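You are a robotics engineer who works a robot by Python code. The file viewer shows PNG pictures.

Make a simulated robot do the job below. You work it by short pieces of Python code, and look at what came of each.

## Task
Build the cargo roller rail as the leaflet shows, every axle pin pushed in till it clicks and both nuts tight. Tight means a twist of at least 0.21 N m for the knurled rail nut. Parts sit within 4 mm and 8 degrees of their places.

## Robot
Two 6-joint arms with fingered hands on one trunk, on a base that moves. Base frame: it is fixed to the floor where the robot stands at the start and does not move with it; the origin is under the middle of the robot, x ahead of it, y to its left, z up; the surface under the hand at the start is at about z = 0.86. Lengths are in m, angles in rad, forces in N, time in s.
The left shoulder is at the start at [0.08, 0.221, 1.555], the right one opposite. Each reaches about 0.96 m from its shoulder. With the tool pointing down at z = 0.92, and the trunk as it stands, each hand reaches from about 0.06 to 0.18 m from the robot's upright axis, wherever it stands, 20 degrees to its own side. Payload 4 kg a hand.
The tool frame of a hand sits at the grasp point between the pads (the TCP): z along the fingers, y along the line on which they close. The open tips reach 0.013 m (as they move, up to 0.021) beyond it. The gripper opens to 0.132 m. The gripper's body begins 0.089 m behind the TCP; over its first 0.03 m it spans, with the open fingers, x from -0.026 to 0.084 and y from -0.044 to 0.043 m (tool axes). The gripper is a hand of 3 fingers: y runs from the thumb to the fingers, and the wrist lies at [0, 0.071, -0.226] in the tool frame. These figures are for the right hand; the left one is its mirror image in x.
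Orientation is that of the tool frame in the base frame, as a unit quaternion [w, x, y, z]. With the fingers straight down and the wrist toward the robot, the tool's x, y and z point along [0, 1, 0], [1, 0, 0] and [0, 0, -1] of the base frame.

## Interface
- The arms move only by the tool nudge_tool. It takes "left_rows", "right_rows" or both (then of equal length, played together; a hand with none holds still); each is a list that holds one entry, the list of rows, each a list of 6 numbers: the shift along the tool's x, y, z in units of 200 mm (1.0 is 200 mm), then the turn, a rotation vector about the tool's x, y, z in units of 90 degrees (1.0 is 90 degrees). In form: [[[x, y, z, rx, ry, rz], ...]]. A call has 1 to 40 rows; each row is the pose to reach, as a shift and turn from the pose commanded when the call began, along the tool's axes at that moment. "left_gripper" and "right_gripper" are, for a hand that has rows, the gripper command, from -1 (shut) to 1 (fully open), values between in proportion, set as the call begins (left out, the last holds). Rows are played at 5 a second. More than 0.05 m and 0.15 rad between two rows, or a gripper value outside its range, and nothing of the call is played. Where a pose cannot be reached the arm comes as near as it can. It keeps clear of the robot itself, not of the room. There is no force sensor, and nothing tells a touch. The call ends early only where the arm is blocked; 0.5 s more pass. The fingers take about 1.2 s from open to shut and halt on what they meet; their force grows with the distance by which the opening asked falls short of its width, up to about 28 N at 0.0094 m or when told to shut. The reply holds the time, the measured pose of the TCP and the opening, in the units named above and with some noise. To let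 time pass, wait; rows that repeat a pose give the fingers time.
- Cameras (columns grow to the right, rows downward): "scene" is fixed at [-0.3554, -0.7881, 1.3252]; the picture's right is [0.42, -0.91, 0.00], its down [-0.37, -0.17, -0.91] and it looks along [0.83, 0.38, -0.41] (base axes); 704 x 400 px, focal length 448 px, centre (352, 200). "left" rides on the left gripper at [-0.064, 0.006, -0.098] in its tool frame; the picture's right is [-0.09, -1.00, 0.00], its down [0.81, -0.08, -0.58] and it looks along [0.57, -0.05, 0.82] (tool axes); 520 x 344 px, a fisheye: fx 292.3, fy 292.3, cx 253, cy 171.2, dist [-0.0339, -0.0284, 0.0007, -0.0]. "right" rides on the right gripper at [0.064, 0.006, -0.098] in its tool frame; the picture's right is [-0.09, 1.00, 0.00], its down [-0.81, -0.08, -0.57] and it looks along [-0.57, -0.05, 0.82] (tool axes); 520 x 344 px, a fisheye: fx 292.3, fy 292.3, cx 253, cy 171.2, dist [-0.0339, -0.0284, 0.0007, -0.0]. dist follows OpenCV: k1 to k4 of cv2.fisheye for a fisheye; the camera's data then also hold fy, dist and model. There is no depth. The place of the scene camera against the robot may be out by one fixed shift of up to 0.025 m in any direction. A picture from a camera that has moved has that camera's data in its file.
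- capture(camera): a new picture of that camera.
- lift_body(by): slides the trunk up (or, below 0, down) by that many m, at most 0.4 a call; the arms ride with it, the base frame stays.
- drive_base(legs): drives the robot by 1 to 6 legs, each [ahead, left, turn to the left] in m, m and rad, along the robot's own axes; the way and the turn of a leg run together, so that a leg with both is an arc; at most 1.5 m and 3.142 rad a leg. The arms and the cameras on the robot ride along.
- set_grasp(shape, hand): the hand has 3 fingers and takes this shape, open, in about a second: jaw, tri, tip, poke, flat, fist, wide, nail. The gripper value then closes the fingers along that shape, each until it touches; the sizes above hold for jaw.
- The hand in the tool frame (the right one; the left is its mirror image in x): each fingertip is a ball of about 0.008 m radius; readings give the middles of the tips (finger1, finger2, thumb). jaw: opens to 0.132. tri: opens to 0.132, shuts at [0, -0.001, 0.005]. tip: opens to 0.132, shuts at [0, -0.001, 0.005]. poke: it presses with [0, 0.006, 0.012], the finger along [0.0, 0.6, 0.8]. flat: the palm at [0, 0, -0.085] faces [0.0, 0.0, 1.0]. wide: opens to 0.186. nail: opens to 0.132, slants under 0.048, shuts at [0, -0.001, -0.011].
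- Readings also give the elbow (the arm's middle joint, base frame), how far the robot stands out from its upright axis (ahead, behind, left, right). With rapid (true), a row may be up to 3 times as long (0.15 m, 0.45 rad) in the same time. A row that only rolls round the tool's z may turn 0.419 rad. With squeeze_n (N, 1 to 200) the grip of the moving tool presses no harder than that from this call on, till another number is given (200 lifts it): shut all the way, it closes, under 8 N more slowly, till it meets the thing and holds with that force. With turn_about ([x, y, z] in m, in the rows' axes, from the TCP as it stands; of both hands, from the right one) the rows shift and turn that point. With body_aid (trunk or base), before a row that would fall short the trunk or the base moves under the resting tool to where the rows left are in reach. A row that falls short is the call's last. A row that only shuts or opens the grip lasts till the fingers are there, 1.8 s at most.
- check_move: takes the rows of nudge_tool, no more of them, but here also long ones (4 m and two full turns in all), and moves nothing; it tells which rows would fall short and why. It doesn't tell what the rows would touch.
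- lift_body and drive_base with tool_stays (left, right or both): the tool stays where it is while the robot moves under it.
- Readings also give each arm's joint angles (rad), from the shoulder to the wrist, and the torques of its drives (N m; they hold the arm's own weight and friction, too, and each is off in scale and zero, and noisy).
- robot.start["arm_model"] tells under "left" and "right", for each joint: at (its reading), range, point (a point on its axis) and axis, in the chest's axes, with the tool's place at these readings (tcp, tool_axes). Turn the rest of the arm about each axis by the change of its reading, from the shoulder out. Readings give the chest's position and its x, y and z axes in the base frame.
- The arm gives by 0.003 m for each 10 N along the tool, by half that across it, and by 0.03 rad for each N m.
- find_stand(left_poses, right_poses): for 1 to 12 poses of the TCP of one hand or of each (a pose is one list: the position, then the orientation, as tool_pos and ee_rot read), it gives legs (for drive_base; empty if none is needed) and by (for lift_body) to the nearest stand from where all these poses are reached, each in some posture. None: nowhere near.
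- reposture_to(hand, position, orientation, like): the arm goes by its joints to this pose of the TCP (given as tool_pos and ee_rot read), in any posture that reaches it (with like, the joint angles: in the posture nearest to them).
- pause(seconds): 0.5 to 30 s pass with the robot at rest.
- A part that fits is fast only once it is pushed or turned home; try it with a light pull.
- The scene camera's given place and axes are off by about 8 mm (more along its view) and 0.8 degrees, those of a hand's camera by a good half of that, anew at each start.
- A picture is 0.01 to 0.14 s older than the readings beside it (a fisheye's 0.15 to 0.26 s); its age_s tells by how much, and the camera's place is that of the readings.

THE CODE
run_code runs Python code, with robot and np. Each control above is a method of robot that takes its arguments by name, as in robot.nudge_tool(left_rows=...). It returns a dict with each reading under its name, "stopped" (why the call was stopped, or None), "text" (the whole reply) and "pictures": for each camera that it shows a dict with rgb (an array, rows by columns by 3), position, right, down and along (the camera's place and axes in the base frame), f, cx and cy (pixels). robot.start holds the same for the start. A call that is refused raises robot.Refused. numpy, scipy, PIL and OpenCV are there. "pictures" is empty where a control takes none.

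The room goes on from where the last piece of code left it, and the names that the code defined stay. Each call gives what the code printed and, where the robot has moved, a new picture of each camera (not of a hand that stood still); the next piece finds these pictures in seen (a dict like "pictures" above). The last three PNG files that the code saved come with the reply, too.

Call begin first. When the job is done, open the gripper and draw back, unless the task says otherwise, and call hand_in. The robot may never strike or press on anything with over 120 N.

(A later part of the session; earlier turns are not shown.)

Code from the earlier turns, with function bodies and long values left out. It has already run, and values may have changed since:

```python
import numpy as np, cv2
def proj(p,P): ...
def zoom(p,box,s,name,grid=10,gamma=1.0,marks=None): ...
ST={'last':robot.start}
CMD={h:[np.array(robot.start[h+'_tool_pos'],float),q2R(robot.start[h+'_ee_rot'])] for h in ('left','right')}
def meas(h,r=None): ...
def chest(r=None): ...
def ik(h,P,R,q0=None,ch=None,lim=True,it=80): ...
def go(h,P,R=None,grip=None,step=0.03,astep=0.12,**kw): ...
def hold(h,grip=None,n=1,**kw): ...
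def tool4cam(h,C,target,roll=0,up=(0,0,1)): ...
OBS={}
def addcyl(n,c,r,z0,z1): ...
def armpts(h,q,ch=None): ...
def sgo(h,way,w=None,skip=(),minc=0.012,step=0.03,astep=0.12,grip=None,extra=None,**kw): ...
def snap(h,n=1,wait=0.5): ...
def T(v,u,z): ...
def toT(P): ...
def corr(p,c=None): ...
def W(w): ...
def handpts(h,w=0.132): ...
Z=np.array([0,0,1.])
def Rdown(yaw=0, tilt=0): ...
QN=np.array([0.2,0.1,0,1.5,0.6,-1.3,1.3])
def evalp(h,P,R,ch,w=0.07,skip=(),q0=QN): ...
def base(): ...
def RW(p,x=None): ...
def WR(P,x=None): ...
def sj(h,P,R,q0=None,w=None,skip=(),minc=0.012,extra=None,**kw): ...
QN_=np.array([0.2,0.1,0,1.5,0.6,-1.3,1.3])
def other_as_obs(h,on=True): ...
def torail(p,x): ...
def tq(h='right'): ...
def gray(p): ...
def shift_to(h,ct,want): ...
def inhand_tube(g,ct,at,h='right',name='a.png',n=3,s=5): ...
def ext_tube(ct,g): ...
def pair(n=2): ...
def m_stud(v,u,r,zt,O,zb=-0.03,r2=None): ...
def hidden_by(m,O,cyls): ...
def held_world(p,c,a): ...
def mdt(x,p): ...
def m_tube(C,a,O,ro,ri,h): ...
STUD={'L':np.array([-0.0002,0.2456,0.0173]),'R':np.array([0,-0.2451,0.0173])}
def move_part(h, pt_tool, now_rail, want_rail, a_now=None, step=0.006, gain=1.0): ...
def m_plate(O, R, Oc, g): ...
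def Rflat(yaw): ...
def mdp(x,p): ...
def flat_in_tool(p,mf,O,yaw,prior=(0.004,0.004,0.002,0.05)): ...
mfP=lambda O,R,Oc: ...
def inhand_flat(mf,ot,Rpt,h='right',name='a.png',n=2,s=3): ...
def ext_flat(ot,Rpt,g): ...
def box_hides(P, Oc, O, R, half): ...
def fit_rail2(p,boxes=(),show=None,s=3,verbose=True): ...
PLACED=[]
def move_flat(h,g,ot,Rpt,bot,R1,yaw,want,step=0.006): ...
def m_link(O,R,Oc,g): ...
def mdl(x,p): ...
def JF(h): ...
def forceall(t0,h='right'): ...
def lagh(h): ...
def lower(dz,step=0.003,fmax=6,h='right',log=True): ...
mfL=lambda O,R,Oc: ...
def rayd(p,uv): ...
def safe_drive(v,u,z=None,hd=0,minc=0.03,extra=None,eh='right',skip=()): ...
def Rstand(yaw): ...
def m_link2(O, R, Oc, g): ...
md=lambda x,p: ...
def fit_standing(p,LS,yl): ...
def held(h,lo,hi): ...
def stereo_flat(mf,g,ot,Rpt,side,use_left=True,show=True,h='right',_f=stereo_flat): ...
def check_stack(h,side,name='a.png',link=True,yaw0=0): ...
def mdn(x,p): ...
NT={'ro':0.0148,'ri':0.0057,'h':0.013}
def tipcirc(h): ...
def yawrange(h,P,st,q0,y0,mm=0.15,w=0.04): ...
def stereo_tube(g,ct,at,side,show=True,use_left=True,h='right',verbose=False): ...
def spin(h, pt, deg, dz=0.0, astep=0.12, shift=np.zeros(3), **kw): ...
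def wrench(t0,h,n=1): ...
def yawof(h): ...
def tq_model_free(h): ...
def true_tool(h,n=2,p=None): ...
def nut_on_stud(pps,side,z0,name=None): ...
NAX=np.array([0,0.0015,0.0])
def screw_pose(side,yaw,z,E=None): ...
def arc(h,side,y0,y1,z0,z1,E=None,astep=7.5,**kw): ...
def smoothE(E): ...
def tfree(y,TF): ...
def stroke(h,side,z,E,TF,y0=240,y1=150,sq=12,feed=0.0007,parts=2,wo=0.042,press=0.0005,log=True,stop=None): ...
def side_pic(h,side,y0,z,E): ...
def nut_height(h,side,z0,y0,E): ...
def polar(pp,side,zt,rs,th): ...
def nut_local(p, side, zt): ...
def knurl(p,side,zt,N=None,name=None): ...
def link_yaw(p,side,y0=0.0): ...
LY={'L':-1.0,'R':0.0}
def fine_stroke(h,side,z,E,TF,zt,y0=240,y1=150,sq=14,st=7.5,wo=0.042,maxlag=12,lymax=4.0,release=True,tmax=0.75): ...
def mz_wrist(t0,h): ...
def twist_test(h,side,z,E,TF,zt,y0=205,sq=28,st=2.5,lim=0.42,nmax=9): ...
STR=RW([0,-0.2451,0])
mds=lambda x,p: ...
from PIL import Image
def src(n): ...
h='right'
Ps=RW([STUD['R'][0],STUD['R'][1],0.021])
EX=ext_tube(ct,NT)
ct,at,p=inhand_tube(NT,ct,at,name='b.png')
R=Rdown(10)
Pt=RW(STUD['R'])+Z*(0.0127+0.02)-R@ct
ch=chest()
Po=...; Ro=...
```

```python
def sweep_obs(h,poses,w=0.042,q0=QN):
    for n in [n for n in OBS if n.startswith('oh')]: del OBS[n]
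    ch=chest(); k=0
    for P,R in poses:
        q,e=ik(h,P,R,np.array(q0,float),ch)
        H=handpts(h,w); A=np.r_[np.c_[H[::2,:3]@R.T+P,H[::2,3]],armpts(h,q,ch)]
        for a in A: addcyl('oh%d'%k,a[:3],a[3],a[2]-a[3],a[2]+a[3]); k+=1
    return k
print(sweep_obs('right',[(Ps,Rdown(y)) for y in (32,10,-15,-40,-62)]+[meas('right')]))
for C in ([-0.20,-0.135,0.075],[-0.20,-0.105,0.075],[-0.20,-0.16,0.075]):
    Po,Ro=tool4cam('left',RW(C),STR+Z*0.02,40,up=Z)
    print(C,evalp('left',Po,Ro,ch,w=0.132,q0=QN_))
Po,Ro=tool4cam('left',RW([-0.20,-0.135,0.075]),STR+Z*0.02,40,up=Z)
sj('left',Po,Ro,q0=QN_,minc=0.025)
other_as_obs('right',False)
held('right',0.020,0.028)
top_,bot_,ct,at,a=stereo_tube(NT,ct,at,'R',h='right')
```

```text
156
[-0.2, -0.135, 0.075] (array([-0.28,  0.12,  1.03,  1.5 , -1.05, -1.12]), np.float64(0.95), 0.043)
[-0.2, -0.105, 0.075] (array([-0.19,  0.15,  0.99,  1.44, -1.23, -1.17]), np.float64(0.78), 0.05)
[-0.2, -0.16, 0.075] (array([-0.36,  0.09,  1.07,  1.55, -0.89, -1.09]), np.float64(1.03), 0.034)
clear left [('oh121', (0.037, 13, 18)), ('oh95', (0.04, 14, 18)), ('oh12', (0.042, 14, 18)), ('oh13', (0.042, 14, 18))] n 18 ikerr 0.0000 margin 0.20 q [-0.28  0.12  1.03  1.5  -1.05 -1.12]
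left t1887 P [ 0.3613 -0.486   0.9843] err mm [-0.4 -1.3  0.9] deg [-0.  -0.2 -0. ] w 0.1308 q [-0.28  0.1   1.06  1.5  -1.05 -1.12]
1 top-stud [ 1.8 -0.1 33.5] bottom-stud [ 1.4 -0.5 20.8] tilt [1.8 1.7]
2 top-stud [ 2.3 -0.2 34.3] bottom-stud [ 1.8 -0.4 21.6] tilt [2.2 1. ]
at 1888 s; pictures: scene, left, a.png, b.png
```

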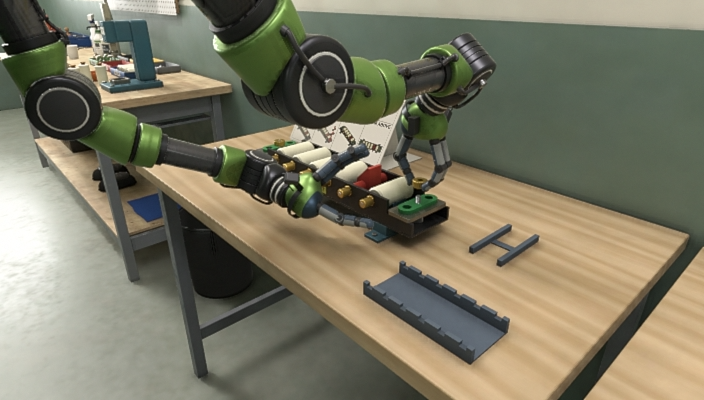

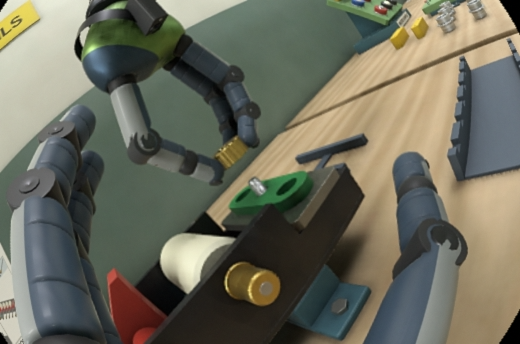

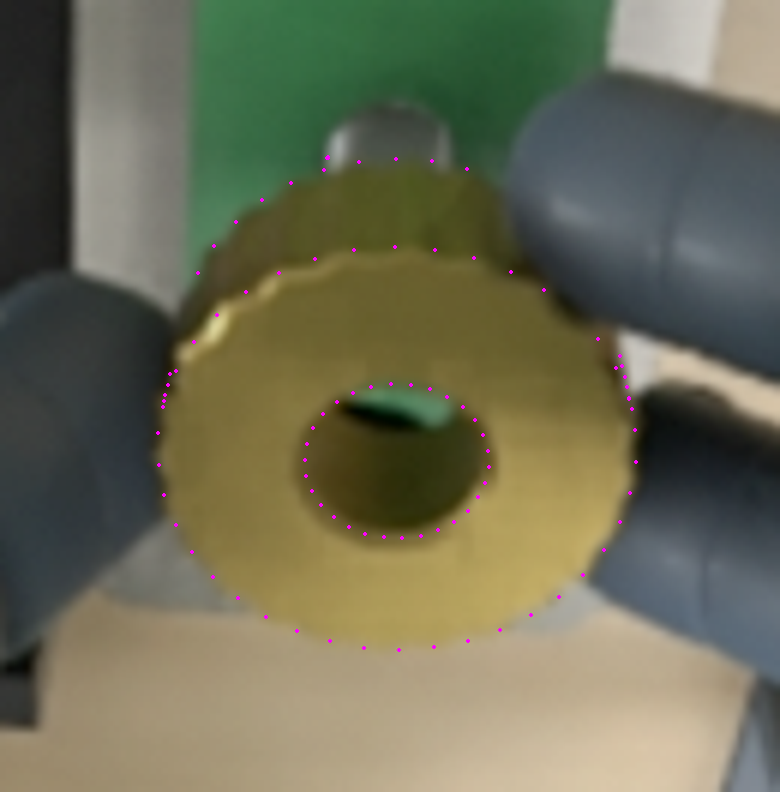

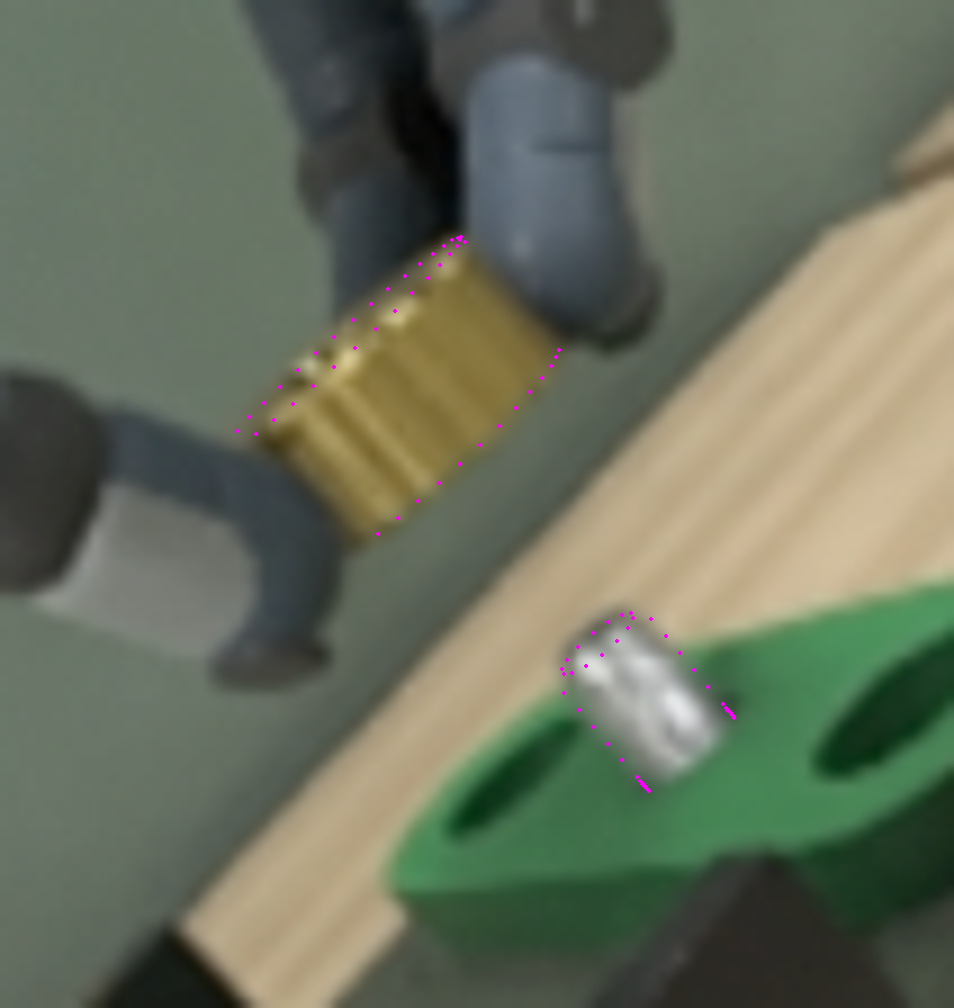

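```python
bt=ct-at*NT['h']
move_part(h,bt,bot_,STUD['R']+[0,0,0.008],a_now=a,gain=0.7)
top_,bot_,ct,at,a=stereo_tube(NT,ct,at,'R',h='right',show=False)
bt=ct-at*NT['h']
move_part(h,bt,bot_,STUD['R']+[0,0,0.0025],a_now=a,gain=0.5)
top_,bot_,ct,at,a=stereo_tube(NT,ct,at,'R',h='right')
print(np.round(ct*1000,1), np.round(np.degrees(toT(CMD[h][1][:,2])[:2]),1))
```

```text
1 top-stud [-0.4  0.1 20.3] bottom-stud [-0.6  0.1  7.6] tilt [0.8 0.1]
2 top-stud [-0.2  0.2 20.9] bottom-stud [-0.2 -0.1  8.3] tilt [0.2 1.2]
1 top-stud [-0.4  0.  14.6] bottom-stud [-0.7  0.1  1.9] tilt [ 1.6 -0.3]
2 top-stud [ 0.1 -0.  15.5] bottom-stud [ 0.  -0.1  2.8] tilt [0.6 0.3]
[-1.1  1.1 -2.8] [1.6 1.3]
at 1892 s; pictures: scene, right, a.png, b.png
```

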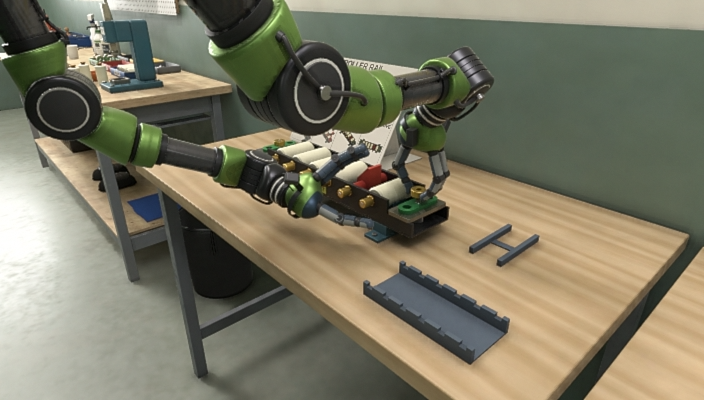

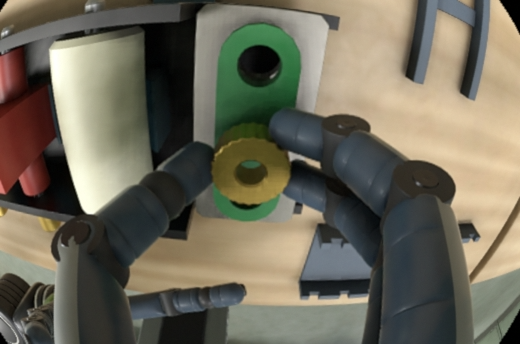

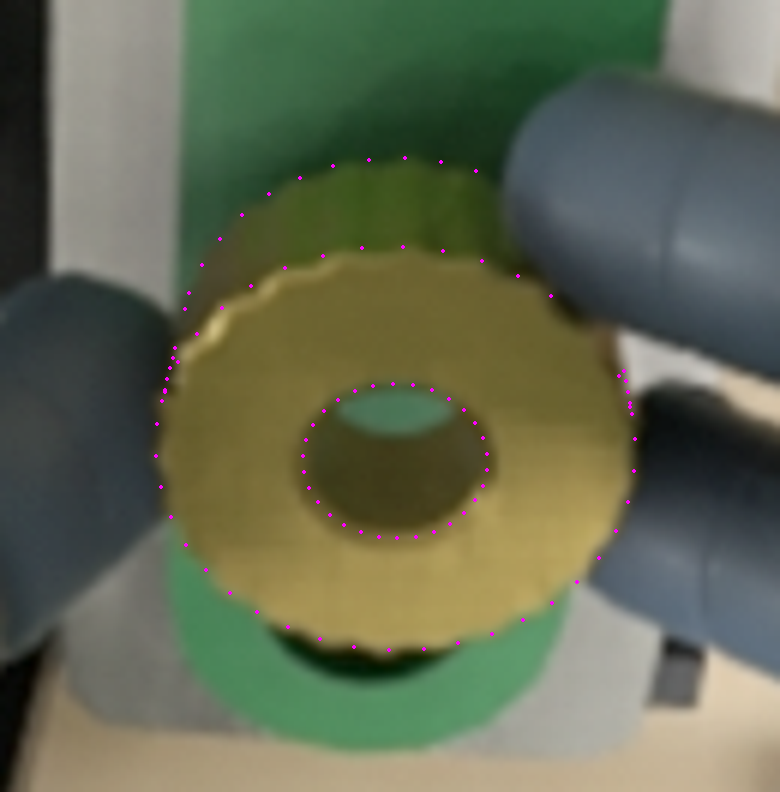

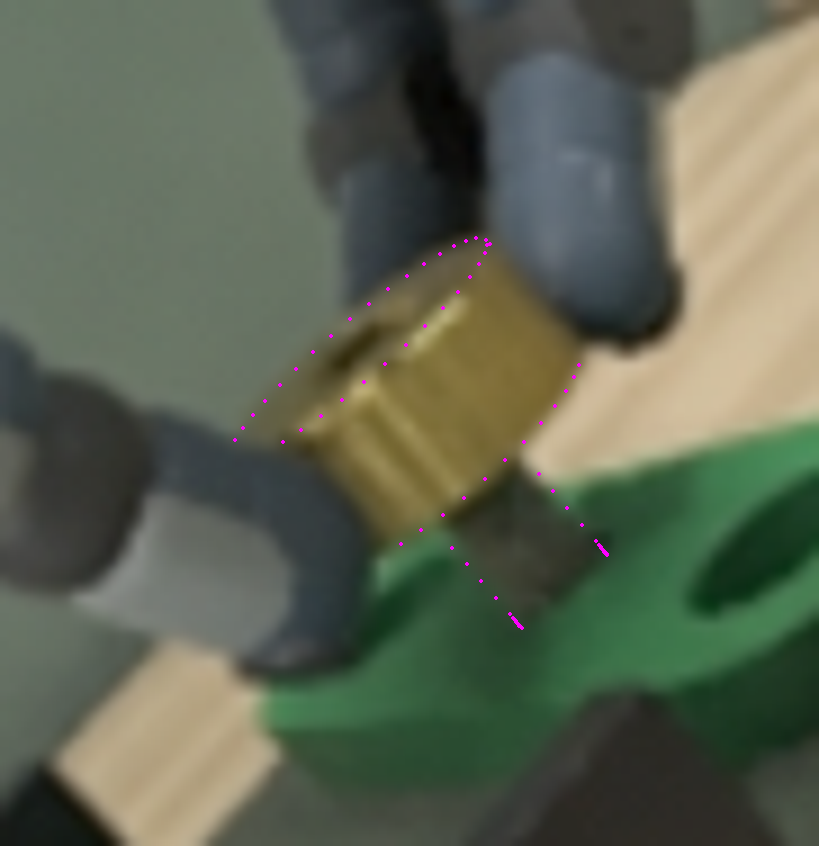

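```python
ok=lower(0.008,step=0.002,fmax=4)
top_,bot_,ct,at,a=stereo_tube(NT,ct,at,'R',h='right',show=False)
if ok:
    ok=lower(0.003,step=0.001,fmax=3.5)
top_,bot_,ct,at,a=stereo_tube(NT,ct,at,'R',h='right')
print(np.round(ct*1000,1))
```

```text
2.0 [0.2 0.2 0.6] [0.  0.  0.4]
4.0 [ 0.4 -0.6  0.9] [-0.5 -0.7 -1.2]
6.0 [ 0.4 -0.5  0.8] [ 0.3  0.2 -0.6]
8.0 [-0.2 -0.8  2.1] [-0.8  0.2  0.1]
1 top-stud [ 0.3 -0.5  6.3] bottom-stud [-0.2  0.2 -6.4] tilt [ 2.2 -3. ]
2 top-stud [ 0.7 -0.4  7. ] bottom-stud [ 0.5 -0.3 -5.7] tilt [ 1.1 -0.6]
1.0 [ 0.2 -0.2  0.2] [-0.8  0.3 -1. ]
2.0 [-0.1 -0.6 -1.4] [-0.8  0.2 -1.8]
3.0 [ 1.   1.3 -4.8] [-0.9  0.2 -2.5]
force!
1 top-stud [ 0.3 -0.5  6. ] bottom-stud [-0.2  0.2 -6.7] tilt [ 2.2 -3.3]
2 top-stud [ 0.8 -0.4  6.8] bottom-stud [ 0.5 -0.1 -5.9] tilt [ 1.6 -1.1]
[-1.2  1.9 -2.9]
at 1897 s; pictures: scene, right, a.png, b.png
```

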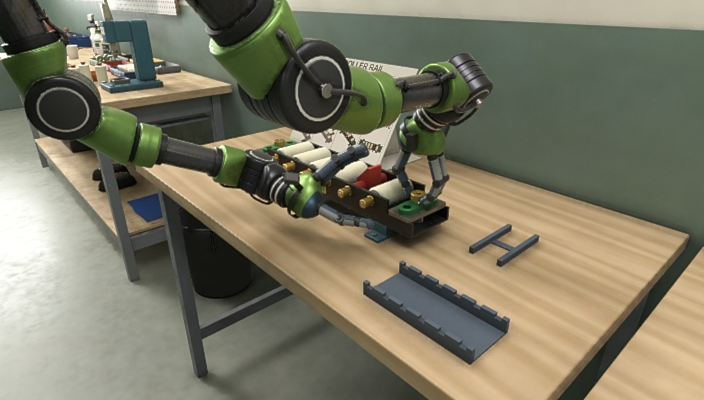

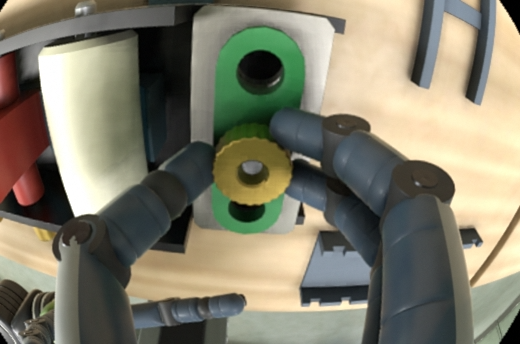

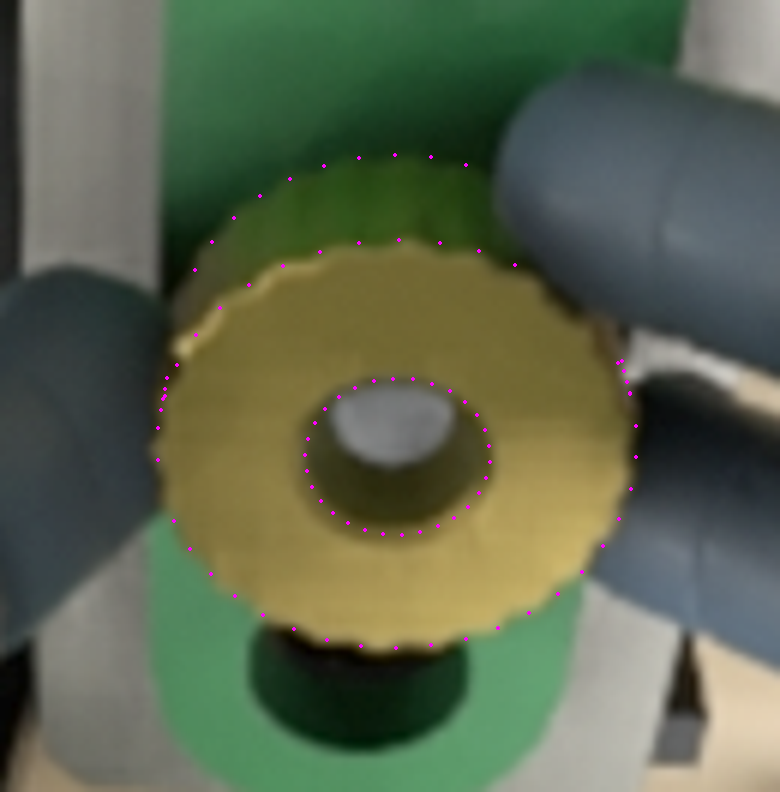

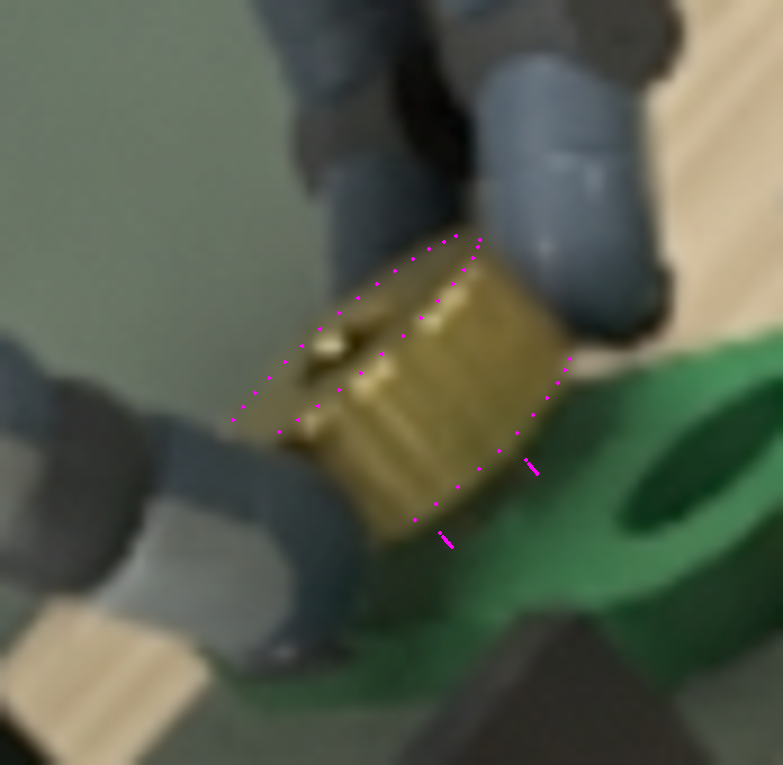

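```python
bt=ct-at*NT['h']*0.5
t0=tq(h)
for i in range(2):
    spin(h,bt,-34,dz=-0.00015)
    print(yawof(h), lagh(h), ST['last']['right_grip_width'])
    top_,bot_,ct2,at2,a=stereo_tube(NT,ct,at,'R',h='right',show=(i==1))
    print(np.round(ct2*1000,1))
```

```text
335.9775718989074 [-0.1  0.4 -2.4] 0.0207
1 top-stud [0.4 0.6 6.1] bottom-stud [ 0.4  0.7 -6.6] tilt [-0.1 -0.6]
2 top-stud [0.6 0.4 6.7] bottom-stud [ 0.7  0.8 -6. ] tilt [-0.5 -1.5]
[-1.8  1.2 -3. ]
301.9775718989074 [ 0.2  0.7 -2.2] 0.0206
1 top-stud [0.2 0.7 5.9] bottom-stud [ 0.4  0.8 -6.8] tilt [-0.9 -0.3]
2 top-stud [0.2 0.2 6.6] bottom-stud [ 0.2  0.2 -6.1] tilt [-0.1 -0.2]
[-1.6  1.9 -3.4]
at 1902 s; pictures: scene, right, a.png, b.png
```

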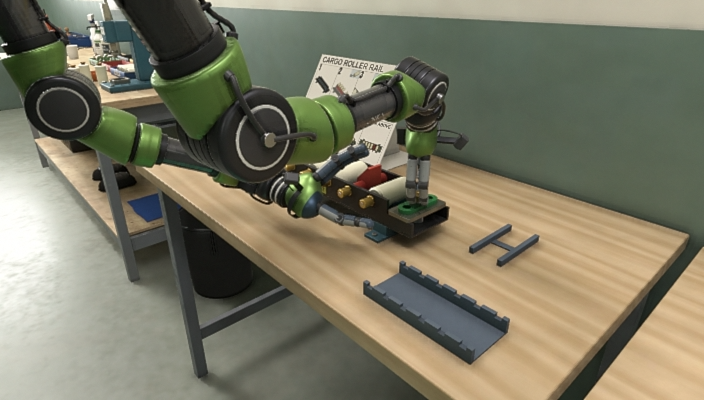

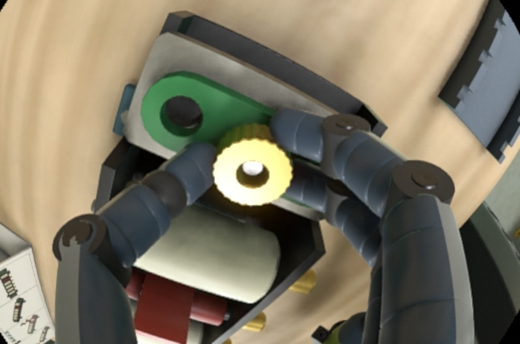

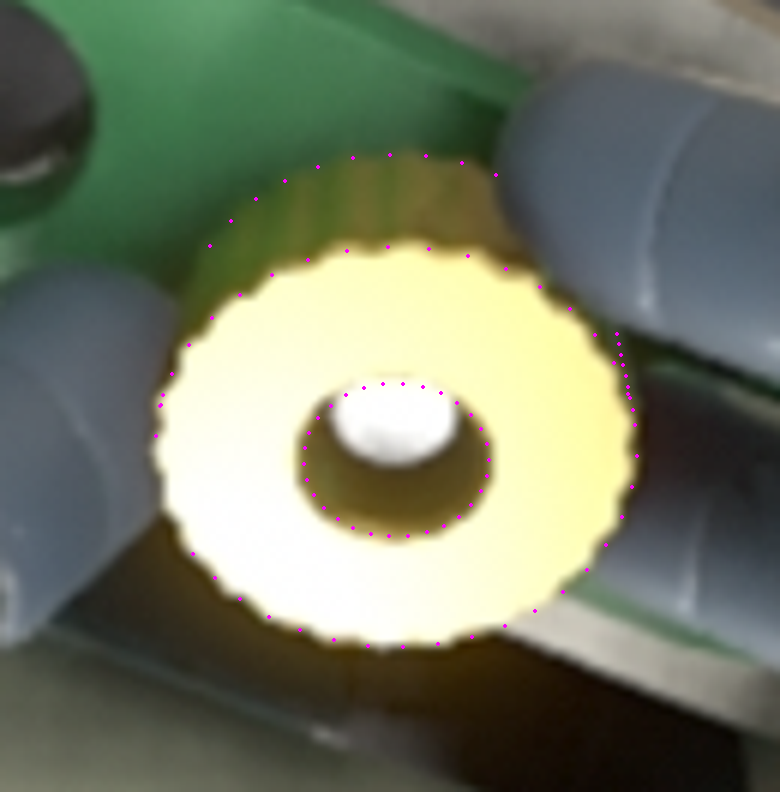

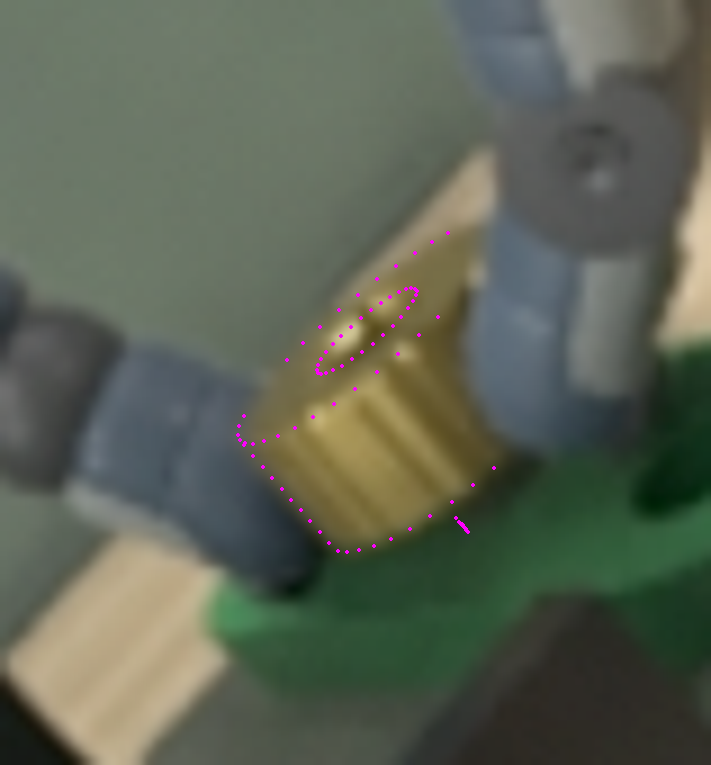

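```python
P,R=CMD[h]
go(h,P+Z*0.0022,R,quiet=True)
hold(h,W(0.042),3)
P,R=CMD[h]
go(h,P+Z*0.006,R,quiet=True)
NAXL=NAX.copy(); NAX=np.array([-0.0014,0.0013,0.0])
print(np.round(WR(CMD[h][0])*1000,1), np.round(WR(true_tool(h)[0])*1000,1))
ZC=0.027
go(h,*screw_pose('R',-58,ZC),step=0.004,quiet=True)
arc(h,'R',-58,35,ZC,ZC)
rows=[];tf=[]; y=35
for yn in [30,15,0,-15,-30,-45,-60]:
    arc(h,'R',y,yn,ZC,ZC); y=yn
    Pt,Rt_,pp=true_tool(h)
    e=toT(Pt+Rt_@NAX-RW([STUD['R'][0],STUD['R'][1],ZC]))
    rows.append([y,*e]); tf.append([y,*tq(h)])
    print(y,np.round(e*1000,1),np.round(np.degrees(toT(Rt_[:,2])[:2]),1),np.round(tq(h),2), lagh(h))
ER0=np.array(rows[::-1]); TFR=np.array(tf[::-1]); ER=smoothE(ER0); print(np.round(ER[:,1:]*1000,1))
```

```text
right t1904 P [ 0.4339 -0.5746  0.9527] err mm [-0.9 -0.5  0. ] deg [ 0.2  0.1 -0.2] w 0.0413 q [-0.08  0.33  1.36  0.33 -1.04  2.59]
[   0.9 -245.4   26.2] [   2.4 -245.2   26.8]
30 [1.6 0.7 0.3] [-0.2  0.3] [-0.4  19.45  6.16  0.65 -0.28  0.15] [-0.9 -0.2  0.2]
15 [ 1.5 -0.2  0.3] [-0.3  0.3] [ 0.36 19.17  6.    0.71 -0.1   0.12] [-0.3  0.1  0.5]
0 [ 1.3 -0.   1.1] [-0. -0.] [ 0.52 18.56  6.6   0.7   0.05  0.17] [-0.4  0.2  1.1]
-15 [1.3 0.3 1. ] [0.1 0.4] [ 0.16 16.94  7.31  0.74  0.14  0.13] [-0.3 -0.2  1.1]
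-30 [1.5 0.  1.1] [-0.1  0.3] [ 0.74 16.51  7.15  0.7   0.23  0.13] [ 0.6  0.  -0.2]
-45 [1.7 0.3 1.7] [-0.1  0.1] [-0.01 15.95  6.96  0.56  0.43  0.21] [ 0.5 -0.  -0.3]
-60 [1.4 0.3 1. ] [-0.  -0.1] [ 0.19 15.76  7.2   0.49  0.53  0.18] [ 0.6 -0.1  0.1]
[[1.6 0.4 1.2]
 [1.5 0.2 1.3]
 [1.4 0.1 1.2]
 [1.4 0.  1.1]
 [1.4 0.1 0.9]
 [1.5 0.2 0.6]
 [1.6 0.4 0.1]]
at 1920 s; pictures: scene, right
```

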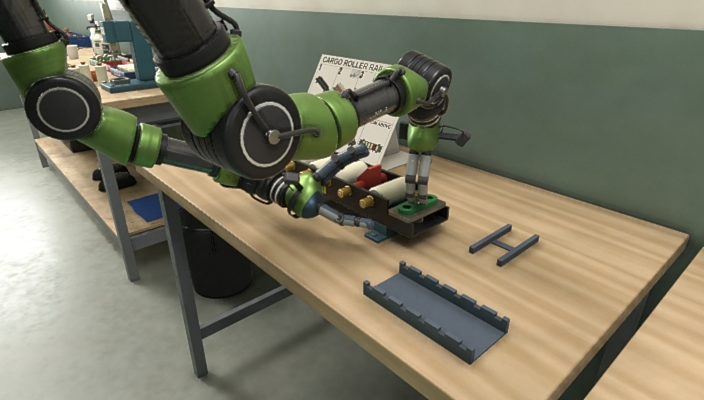

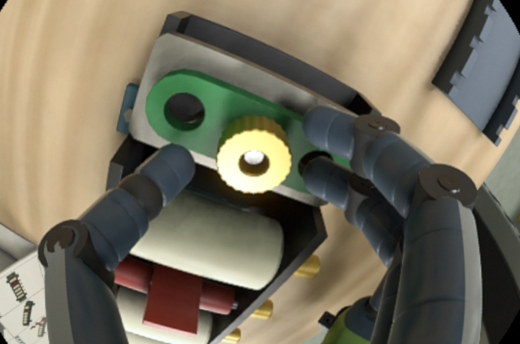

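```python
ER[:,3]-=0.0008
def nut_h(z0,name=None):
    s=side_pic('right','R',-25,0.030,ER)
    x=nut_on_stud([torail(s,fit_rail2(s,PLACED,verbose=False))],'R',z0,name)
    p=corr(snap('right',1)); ly=link_yaw(p,'R',LY['R']); LY['R']=ly
    print('nut top',np.round(x*1000,2),'link yaw %.1f'%ly); return x[2]
zt=nut_h(0.0238)
for i in range(2):
    p,res=stroke(h,'R',max(zt+.0005,.0203),ER,TFR,y0=30,y1=-60,feed=.0004,parts=2,press=.0004)
    zt=nut_h(zt-0.0003,'a.png')
```

```text
nut top [-0.42 -0.01 24.39] link yaw -0.3
 yaw -15 d [-0.74 -1.84 -0.65 -0.24 -0.    0.14] [-0.4  0.8 -2.4] [-0.25 -0.05 -0.19] w 0.0221
 yaw -60 d [ 0.25 -1.28 -0.28 -0.21 -0.39  0.01] [-1.9 -0.8  0. ] [-0.05 -0.05 -0.04] w 0.0226
nut top [-0.02 -0.42 22.87] link yaw -0.4
 yaw -15 d [-0.09 -2.4  -0.47 -0.22 -0.22  0.19] [-1.7 -0.1 -1.6] [-0.09 -0.11 -0.16] w 0.0236
 yaw -60 d [-0.01 -1.56 -0.03 -0.29 -0.39  0.05] [-2.4 -0.6  0.4] [-0.18 -0.11 -0.15] w 0.0237
nut top [-0.04 -0.38 22.98] link yaw -0.4
at 1948 s; pictures: scene, right, a.png
```

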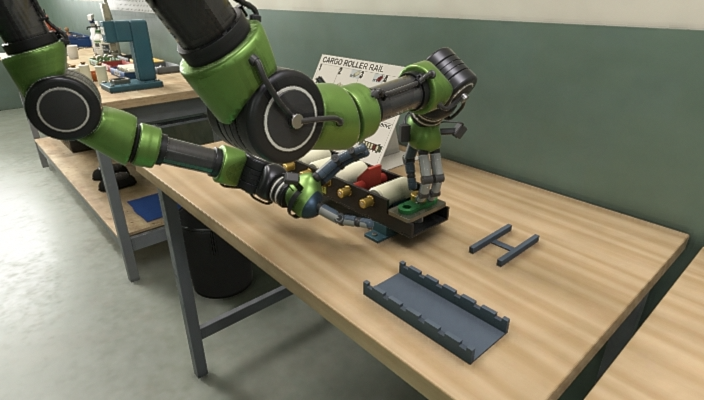

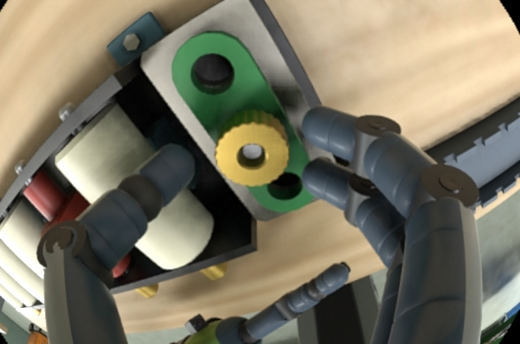

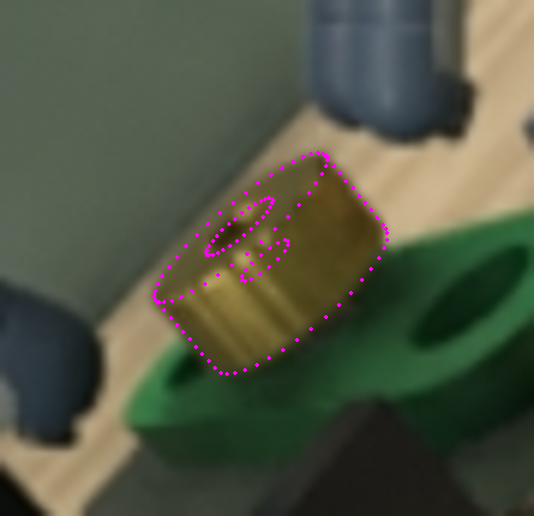

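```python
for j in range(2):
    for i in range(3):
        p,res=stroke(h,'R',max(zt-0.000375*i+.0005,.0203),ER,TFR,y0=30,y1=-60,feed=.0004,parts=1,press=.0002)
    zt=nut_h(zt-0.0011,'a.png')
```

```text
yaw -60 d [-0.09 -0.63 -0.1  -0.22 -0.21  0.04] [-1.2 -0.3  0.2] [-0.16 -0.03 -0.13] w 0.0244
 yaw -60 d [ 0.3  -2.94 -1.26 -0.43 -0.42 -0.05] [-1.5 -1.  -3. ] [-0.12 -0.1  -0.07] w 0.0209
 yaw -60 d [ 1.26 -1.16 -0.55 -0.96 -0.22 -0.1 ] [-1.  -2.7 -0.8] [-0.28 -0.02 -0.29] w 0.0222
nut top [-0.07 -0.12 22.05] link yaw -0.3
 yaw -60 d [ 0.34 -0.57 -1.31 -0.39 -0.34  0.01] [-0.4 -0.9 -1.7] [-0.14  0.16 -0.1 ] w 0.0215
 yaw -60 d [-1.9  -2.68 -0.72  0.55 -0.56  0.3 ] [-2.8  2.8 -1.4] [-0.09 -0.13 -0.05] w 0.0221
 yaw -60 d [-0.76 -0.88  0.54  0.04 -0.1   0.13] [-1.6  0.8  0.9] [-0.17 -0.16 -0.18] w 0.0225
nut top [-0.09 -0.12 21.05] link yaw -0.3
at 2015 s; pictures: scene, a.png
```

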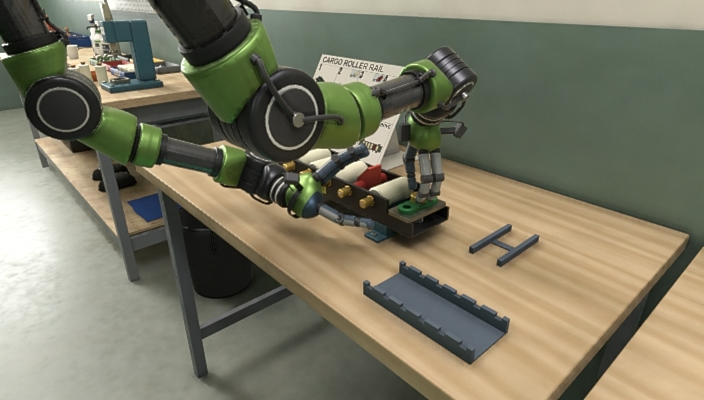

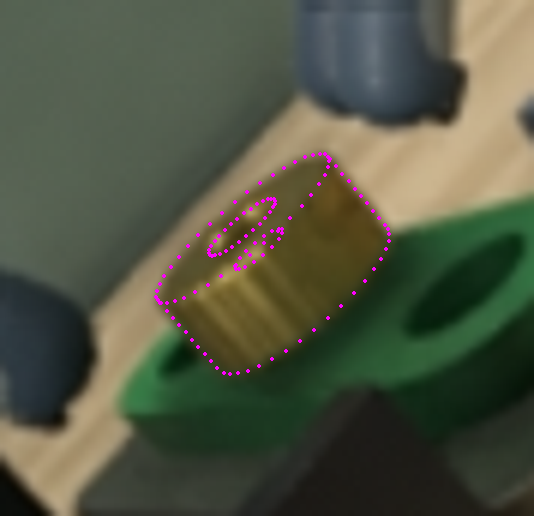

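```python
for j in range(2):
    for i in range(3):
        p,res=stroke(h,'R',max(zt-0.000375*i+.0005,.0205),ER,TFR,y0=30,y1=-60,feed=.0004,parts=1,press=.0002)
    zt=nut_h(zt-0.0011,'a.png')
    if abs(LY['R'])>2: break
```

```text
yaw -60 d [ 0.9  -0.41  0.19 -0.39  0.03 -0.16] [-0.1 -1.7  0. ] [-0.01 -0.08  0.01] w 0.0227
 yaw -60 d [ 0.08 -0.27  0.65  0.03 -0.32 -0.02] [-2.2 -0.5  2.2] [ 0.03 -0.07  0.1 ] w 0.0235
 yaw -60 d [ 0.66 -0.16  1.05 -0.65  0.21 -0.25] [-0.2 -1.8  1.2] [-0.24 -0.2  -0.09] w 0.0238
nut top [-0.05 -0.08 20.02] link yaw -0.2
 yaw -60 d [ 0.71 -1.19  0.74 -0.77  0.02 -0.23] [-1.1 -2.1  0.6] [-0.28 -0.24 -0.15] w 0.0213
 yaw -60 d [ 0.94 -1.55  0.51 -0.47 -0.69  0.03] [-4.5 -2.4  2.8] [-0.08 -0.13 -0.13] w 0.0221
 yaw -60 d [ 0.56 -1.39 -0.86 -0.39 -0.35 -0.03] [-1.1 -1.3 -1.3] [-0.08  0.01 -0.06] w 0.0223
nut top [-0.19 -0.09 18.94] link yaw -0.3
at 2081 s; pictures: scene, a.png
```

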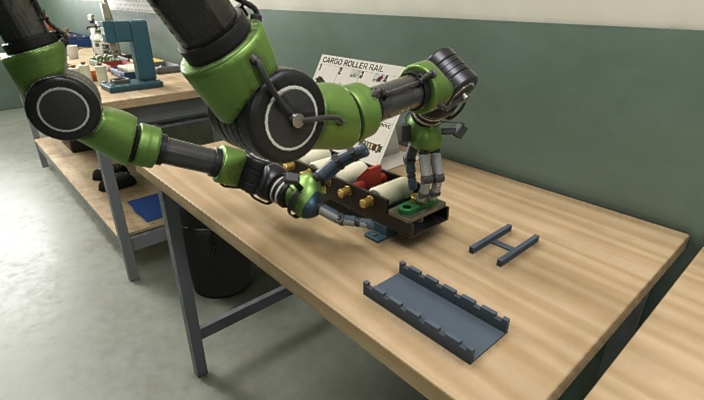

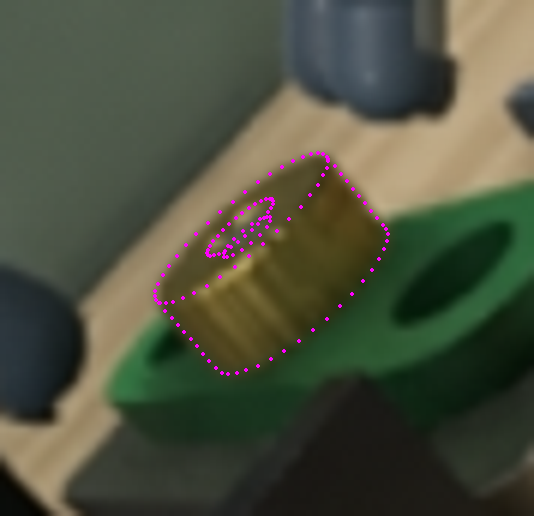

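```python
p,res=stroke(h,'R',.0205,ER,TFR,y0=30,y1=-60,feed=.0004,parts=1,press=.0002)
zt=nut_h(zt-0.0004,'a.png')
out=fine_stroke(h,'R',0.0201,ER,TFR,zt,y0=30,y1=-60,sq=14)
```

```text
yaw -60 d [ 0.54 -0.94  0.56 -0.25 -0.22 -0.01] [-2.  -1.2  1.4] [-0.03 -0.14 -0.07] w 0.0221
nut top [-0.07 -0.06 18.48] link yaw -0.3
yaw 30.0 nut 0.3 (d 0.3 amp 12) slip 0.3 Mz -0.17 F [ 0.9 -2.   2.2] link -0.5 w 0.022
yaw 22.5 nut -7.0 (d -7.4 amp 12) slip 0.5 Mz -0.03 F [-0.8 -1.5  1.2] link -0.4 w 0.0216
yaw 15.0 nut -14.0 (d -6.9 amp 9) slip 1.0 Mz -0.04 F [-1.4 -0.6  1. ] link -0.4 w 0.0215
yaw 7.5 nut -21.6 (d -7.6 amp 9) slip 0.9 Mz -0.08 F [-1.4 -0.3  1.6] link -0.4 w 0.0224
yaw 0.0 nut -29.7 (d -8.1 amp 8) slip 0.3 Mz 0.03 F [-0.3 -0.   0.4] link -0.4 w 0.0222
yaw -7.5 nut -35.9 (d -6.2 amp 9) slip 1.6 Mz -0.08 F [-1.5 -0.4  1. ] link -0.3 w 0.0226
yaw -15.0 nut -43.5 (d -7.6 amp 8) slip 1.5 Mz -0.11 F [-1.8 -0.8  1.4] link -0.3 w 0.0227
yaw -22.5 nut -51.5 (d -8.0 amp 9) slip 1.0 Mz 0.01 F [ 0.5 -2.4 -0.2] link -0.5 w 0.0227
yaw -30.0 nut -58.1 (d -6.5 amp 11) slip 1.9 Mz -0.10 F [-1.7 -1.  -1.5] link -0.5 w 0.0227
yaw -37.5 nut -65.5 (d -7.5 amp 11) slip 2.0 Mz -0.11 F [ 0.5 -2.6 -0.5] link -0.6 w 0.0228
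yaw -45.0 nut -72.6 (d -7.1 amp 12) slip 2.4 Mz -0.05 F [-1.4 -0.9  0.5] link -0.5 w 0.0228
yaw -52.5 nut -78.7 (d -6.1 amp 9) slip 3.8 Mz -0.07 F [-2.4 -1.8  0.1] link -0.3 w 0.0228
yaw -60.0 nut -85.9 (d -7.1 amp 13) slip 4.1 Mz -0.10 F [-3.1 -2.6  1.8] link -0.8 w 0.0228
released: nut -85.2 link -0.4
at 2117 s; pictures: scene, right, a.png
```

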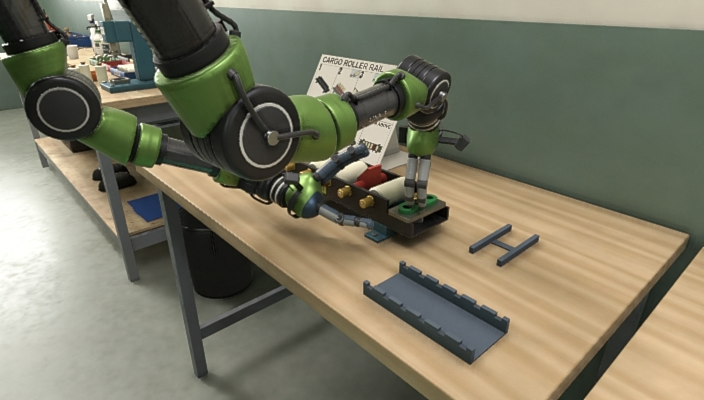

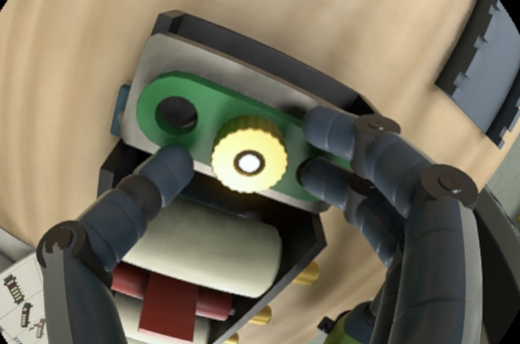

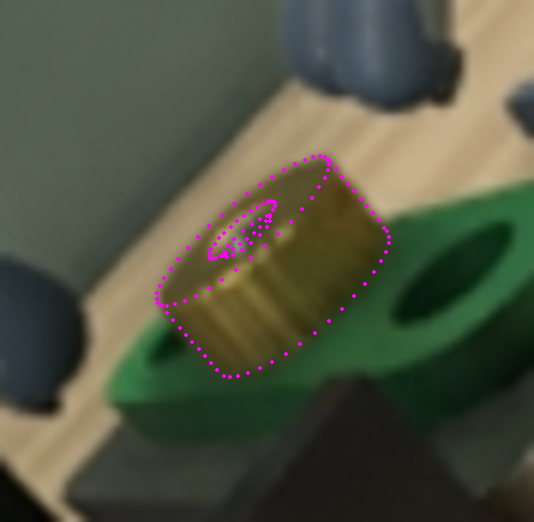

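```python
zt=0.0181
for i in range(2):
    out=fine_stroke(h,'R',0.0199,ER,TFR,zt,y0=30,y1=-60,sq=14)
    zt=max(0.0173,zt-0.00036)
    if out[-1][0]>-59 or out[-1][1]>-78: break
```

```text
yaw 30.0 nut -0.4 (d -0.4 amp 12) slip -0.4 Mz -0.08 F [-0.2  0.4  2.6] link -1.0 w 0.0242
yaw 22.5 nut 0.5 (d 0.9 amp 11) slip 8.0 Mz -0.16 F [-3.5 -0.3  4.3] link -0.5 w 0.0242
yaw 15.0 nut -0.5 (d -1.0 amp 10) slip 14.5 Mz -0.26 F [-4.8  0.3  2.6] link -0.6 w 0.0234
released: nut 0.0 link -0.6
at 2128 s; pictures: scene, right
```

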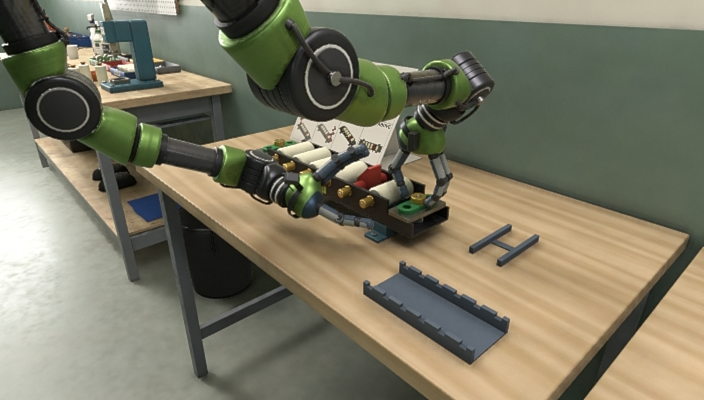

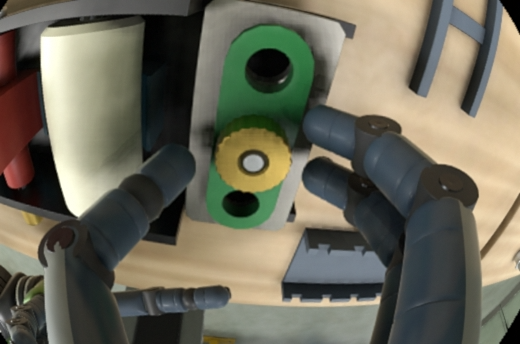

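```python
zt=nut_h(0.0176,'a.png')
s=corr(snap('left',4))
c=proj(s,RW([STUD['R'][0],STUD['R'][1],0.01])); c=np.array(c).ravel()
zoom(s,(int(c[0])-45,int(c[1])-40,int(c[0])+45,int(c[1])+40),10,'b.png',grid=0,gamma=0.8) if False else Image.fromarray(s['rgb'].astype(np.uint8)).rotate(-40,center=(c[0],c[1]),resample=Image.BICUBIC).crop((int(c[0])-50,int(c[1])-35,int(c[0])+50,int(c[1])+35)).resize((1000,700),Image.BICUBIC).save('b.png')
```

```text
nut top [-0.09 -0.1  18.16] link yaw -0.5
at 2132 s; pictures: scene, right, a.png, b.png
```

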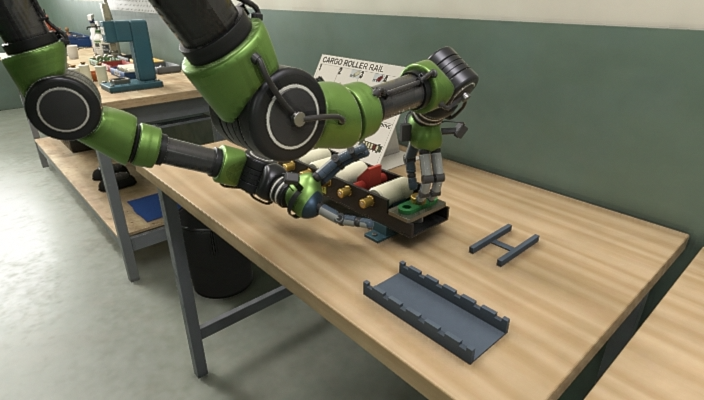

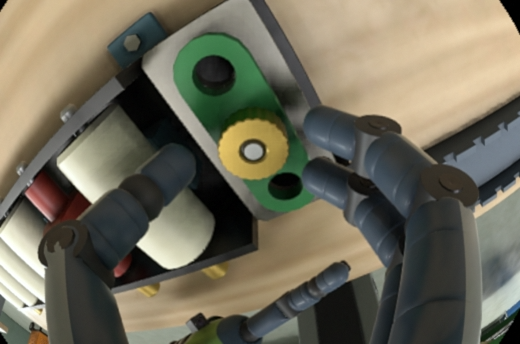

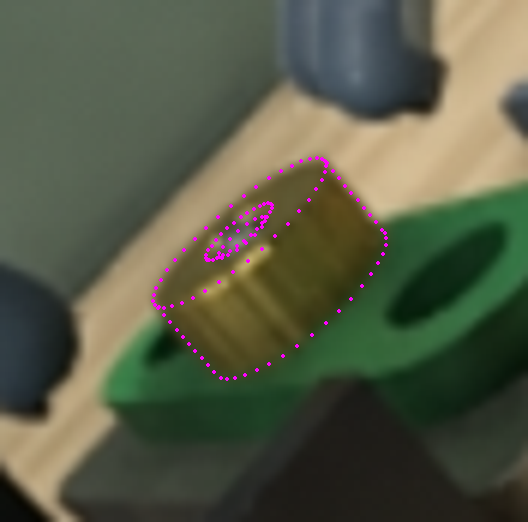

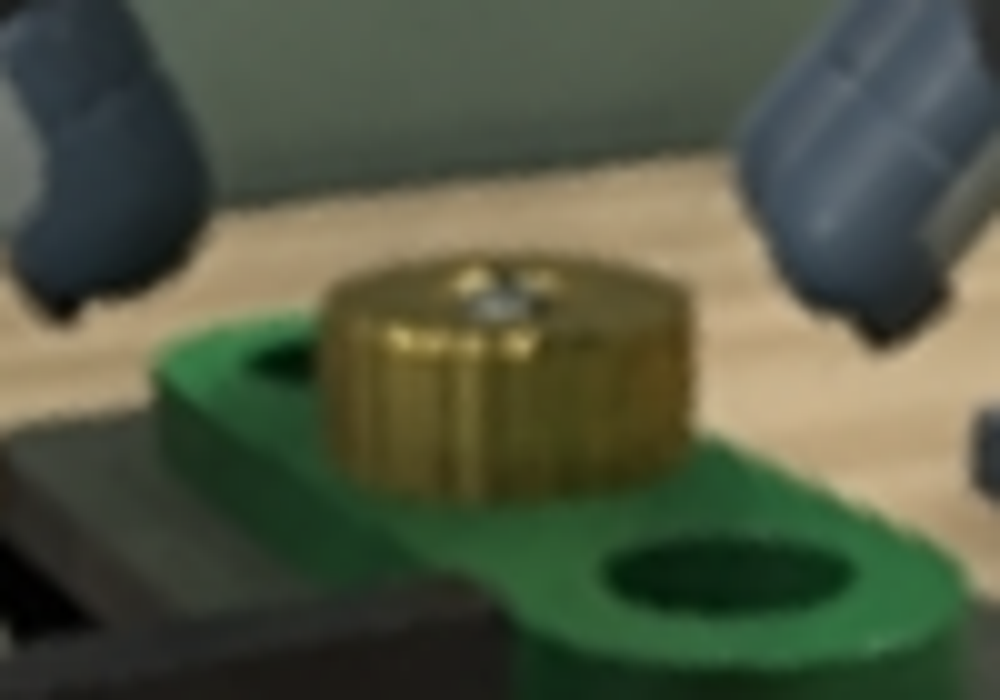

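```python
zt=0.0176
out=fine_stroke(h,'R',0.0194,ER,TFR,zt,y0=20,y1=-30,sq=28,st=5,maxlag=22,tmax=0.5)
```

```text
yaw 20.0 nut 0.5 (d 0.5 amp 12) slip 0.5 Mz 0.04 F [-0.3 -1.6  1.9] link -0.5 w 0.0217
yaw 15.0 nut -0.8 (d -1.3 amp 12) slip 4.2 Mz -0.14 F [-0.3 -1.6  0.7] link -0.6 w 0.0215
yaw 10.0 nut -4.0 (d -3.2 amp 9) slip 6.0 Mz -0.25 F [-2.2 -0.8  0.2] link -0.7 w 0.0213
yaw 5.0 nut -7.8 (d -3.8 amp 8) slip 7.2 Mz -0.27 F [-1.6 -0.1  0.2] link -0.7 w 0.0213
yaw 0.0 nut -8.4 (d -0.6 amp 10) slip 11.6 Mz -0.31 F [-3.2 -1.7  1.7] link -0.7 w 0.0213
yaw -5.0 nut -13.2 (d -4.8 amp 9) slip 11.8 Mz -0.18 F [-2.4 -0.6  0.3] link -0.9 w 0.0213
yaw -10.0 nut -15.4 (d -2.2 amp 11) slip 14.6 Mz -0.28 F [-2.3 -0.6  1.1] link -0.7 w 0.0213
yaw -15.0 nut -20.3 (d -5.0 amp 12) slip 14.7 Mz -0.44 F [-2.2  0.2  0.6] link -0.7 w 0.0213
yaw -20.0 nut -24.7 (d -4.4 amp 9) slip 15.3 Mz -0.30 F [-2.  -0.6  0.2] link -0.4 w 0.0213
yaw -25.0 nut -29.2 (d -4.5 amp 13) slip 15.8 Mz -0.45 F [-2.8  1.   1.1] link -0.6 w 0.0213
yaw -30.0 nut -33.5 (d -4.3 amp 11) slip 16.5 Mz -0.49 F [-4.3  0.8  1.2] link -0.6 w 0.0213
released: nut -32.7 link -0.6
at 2152 s; pictures: scene, right
```

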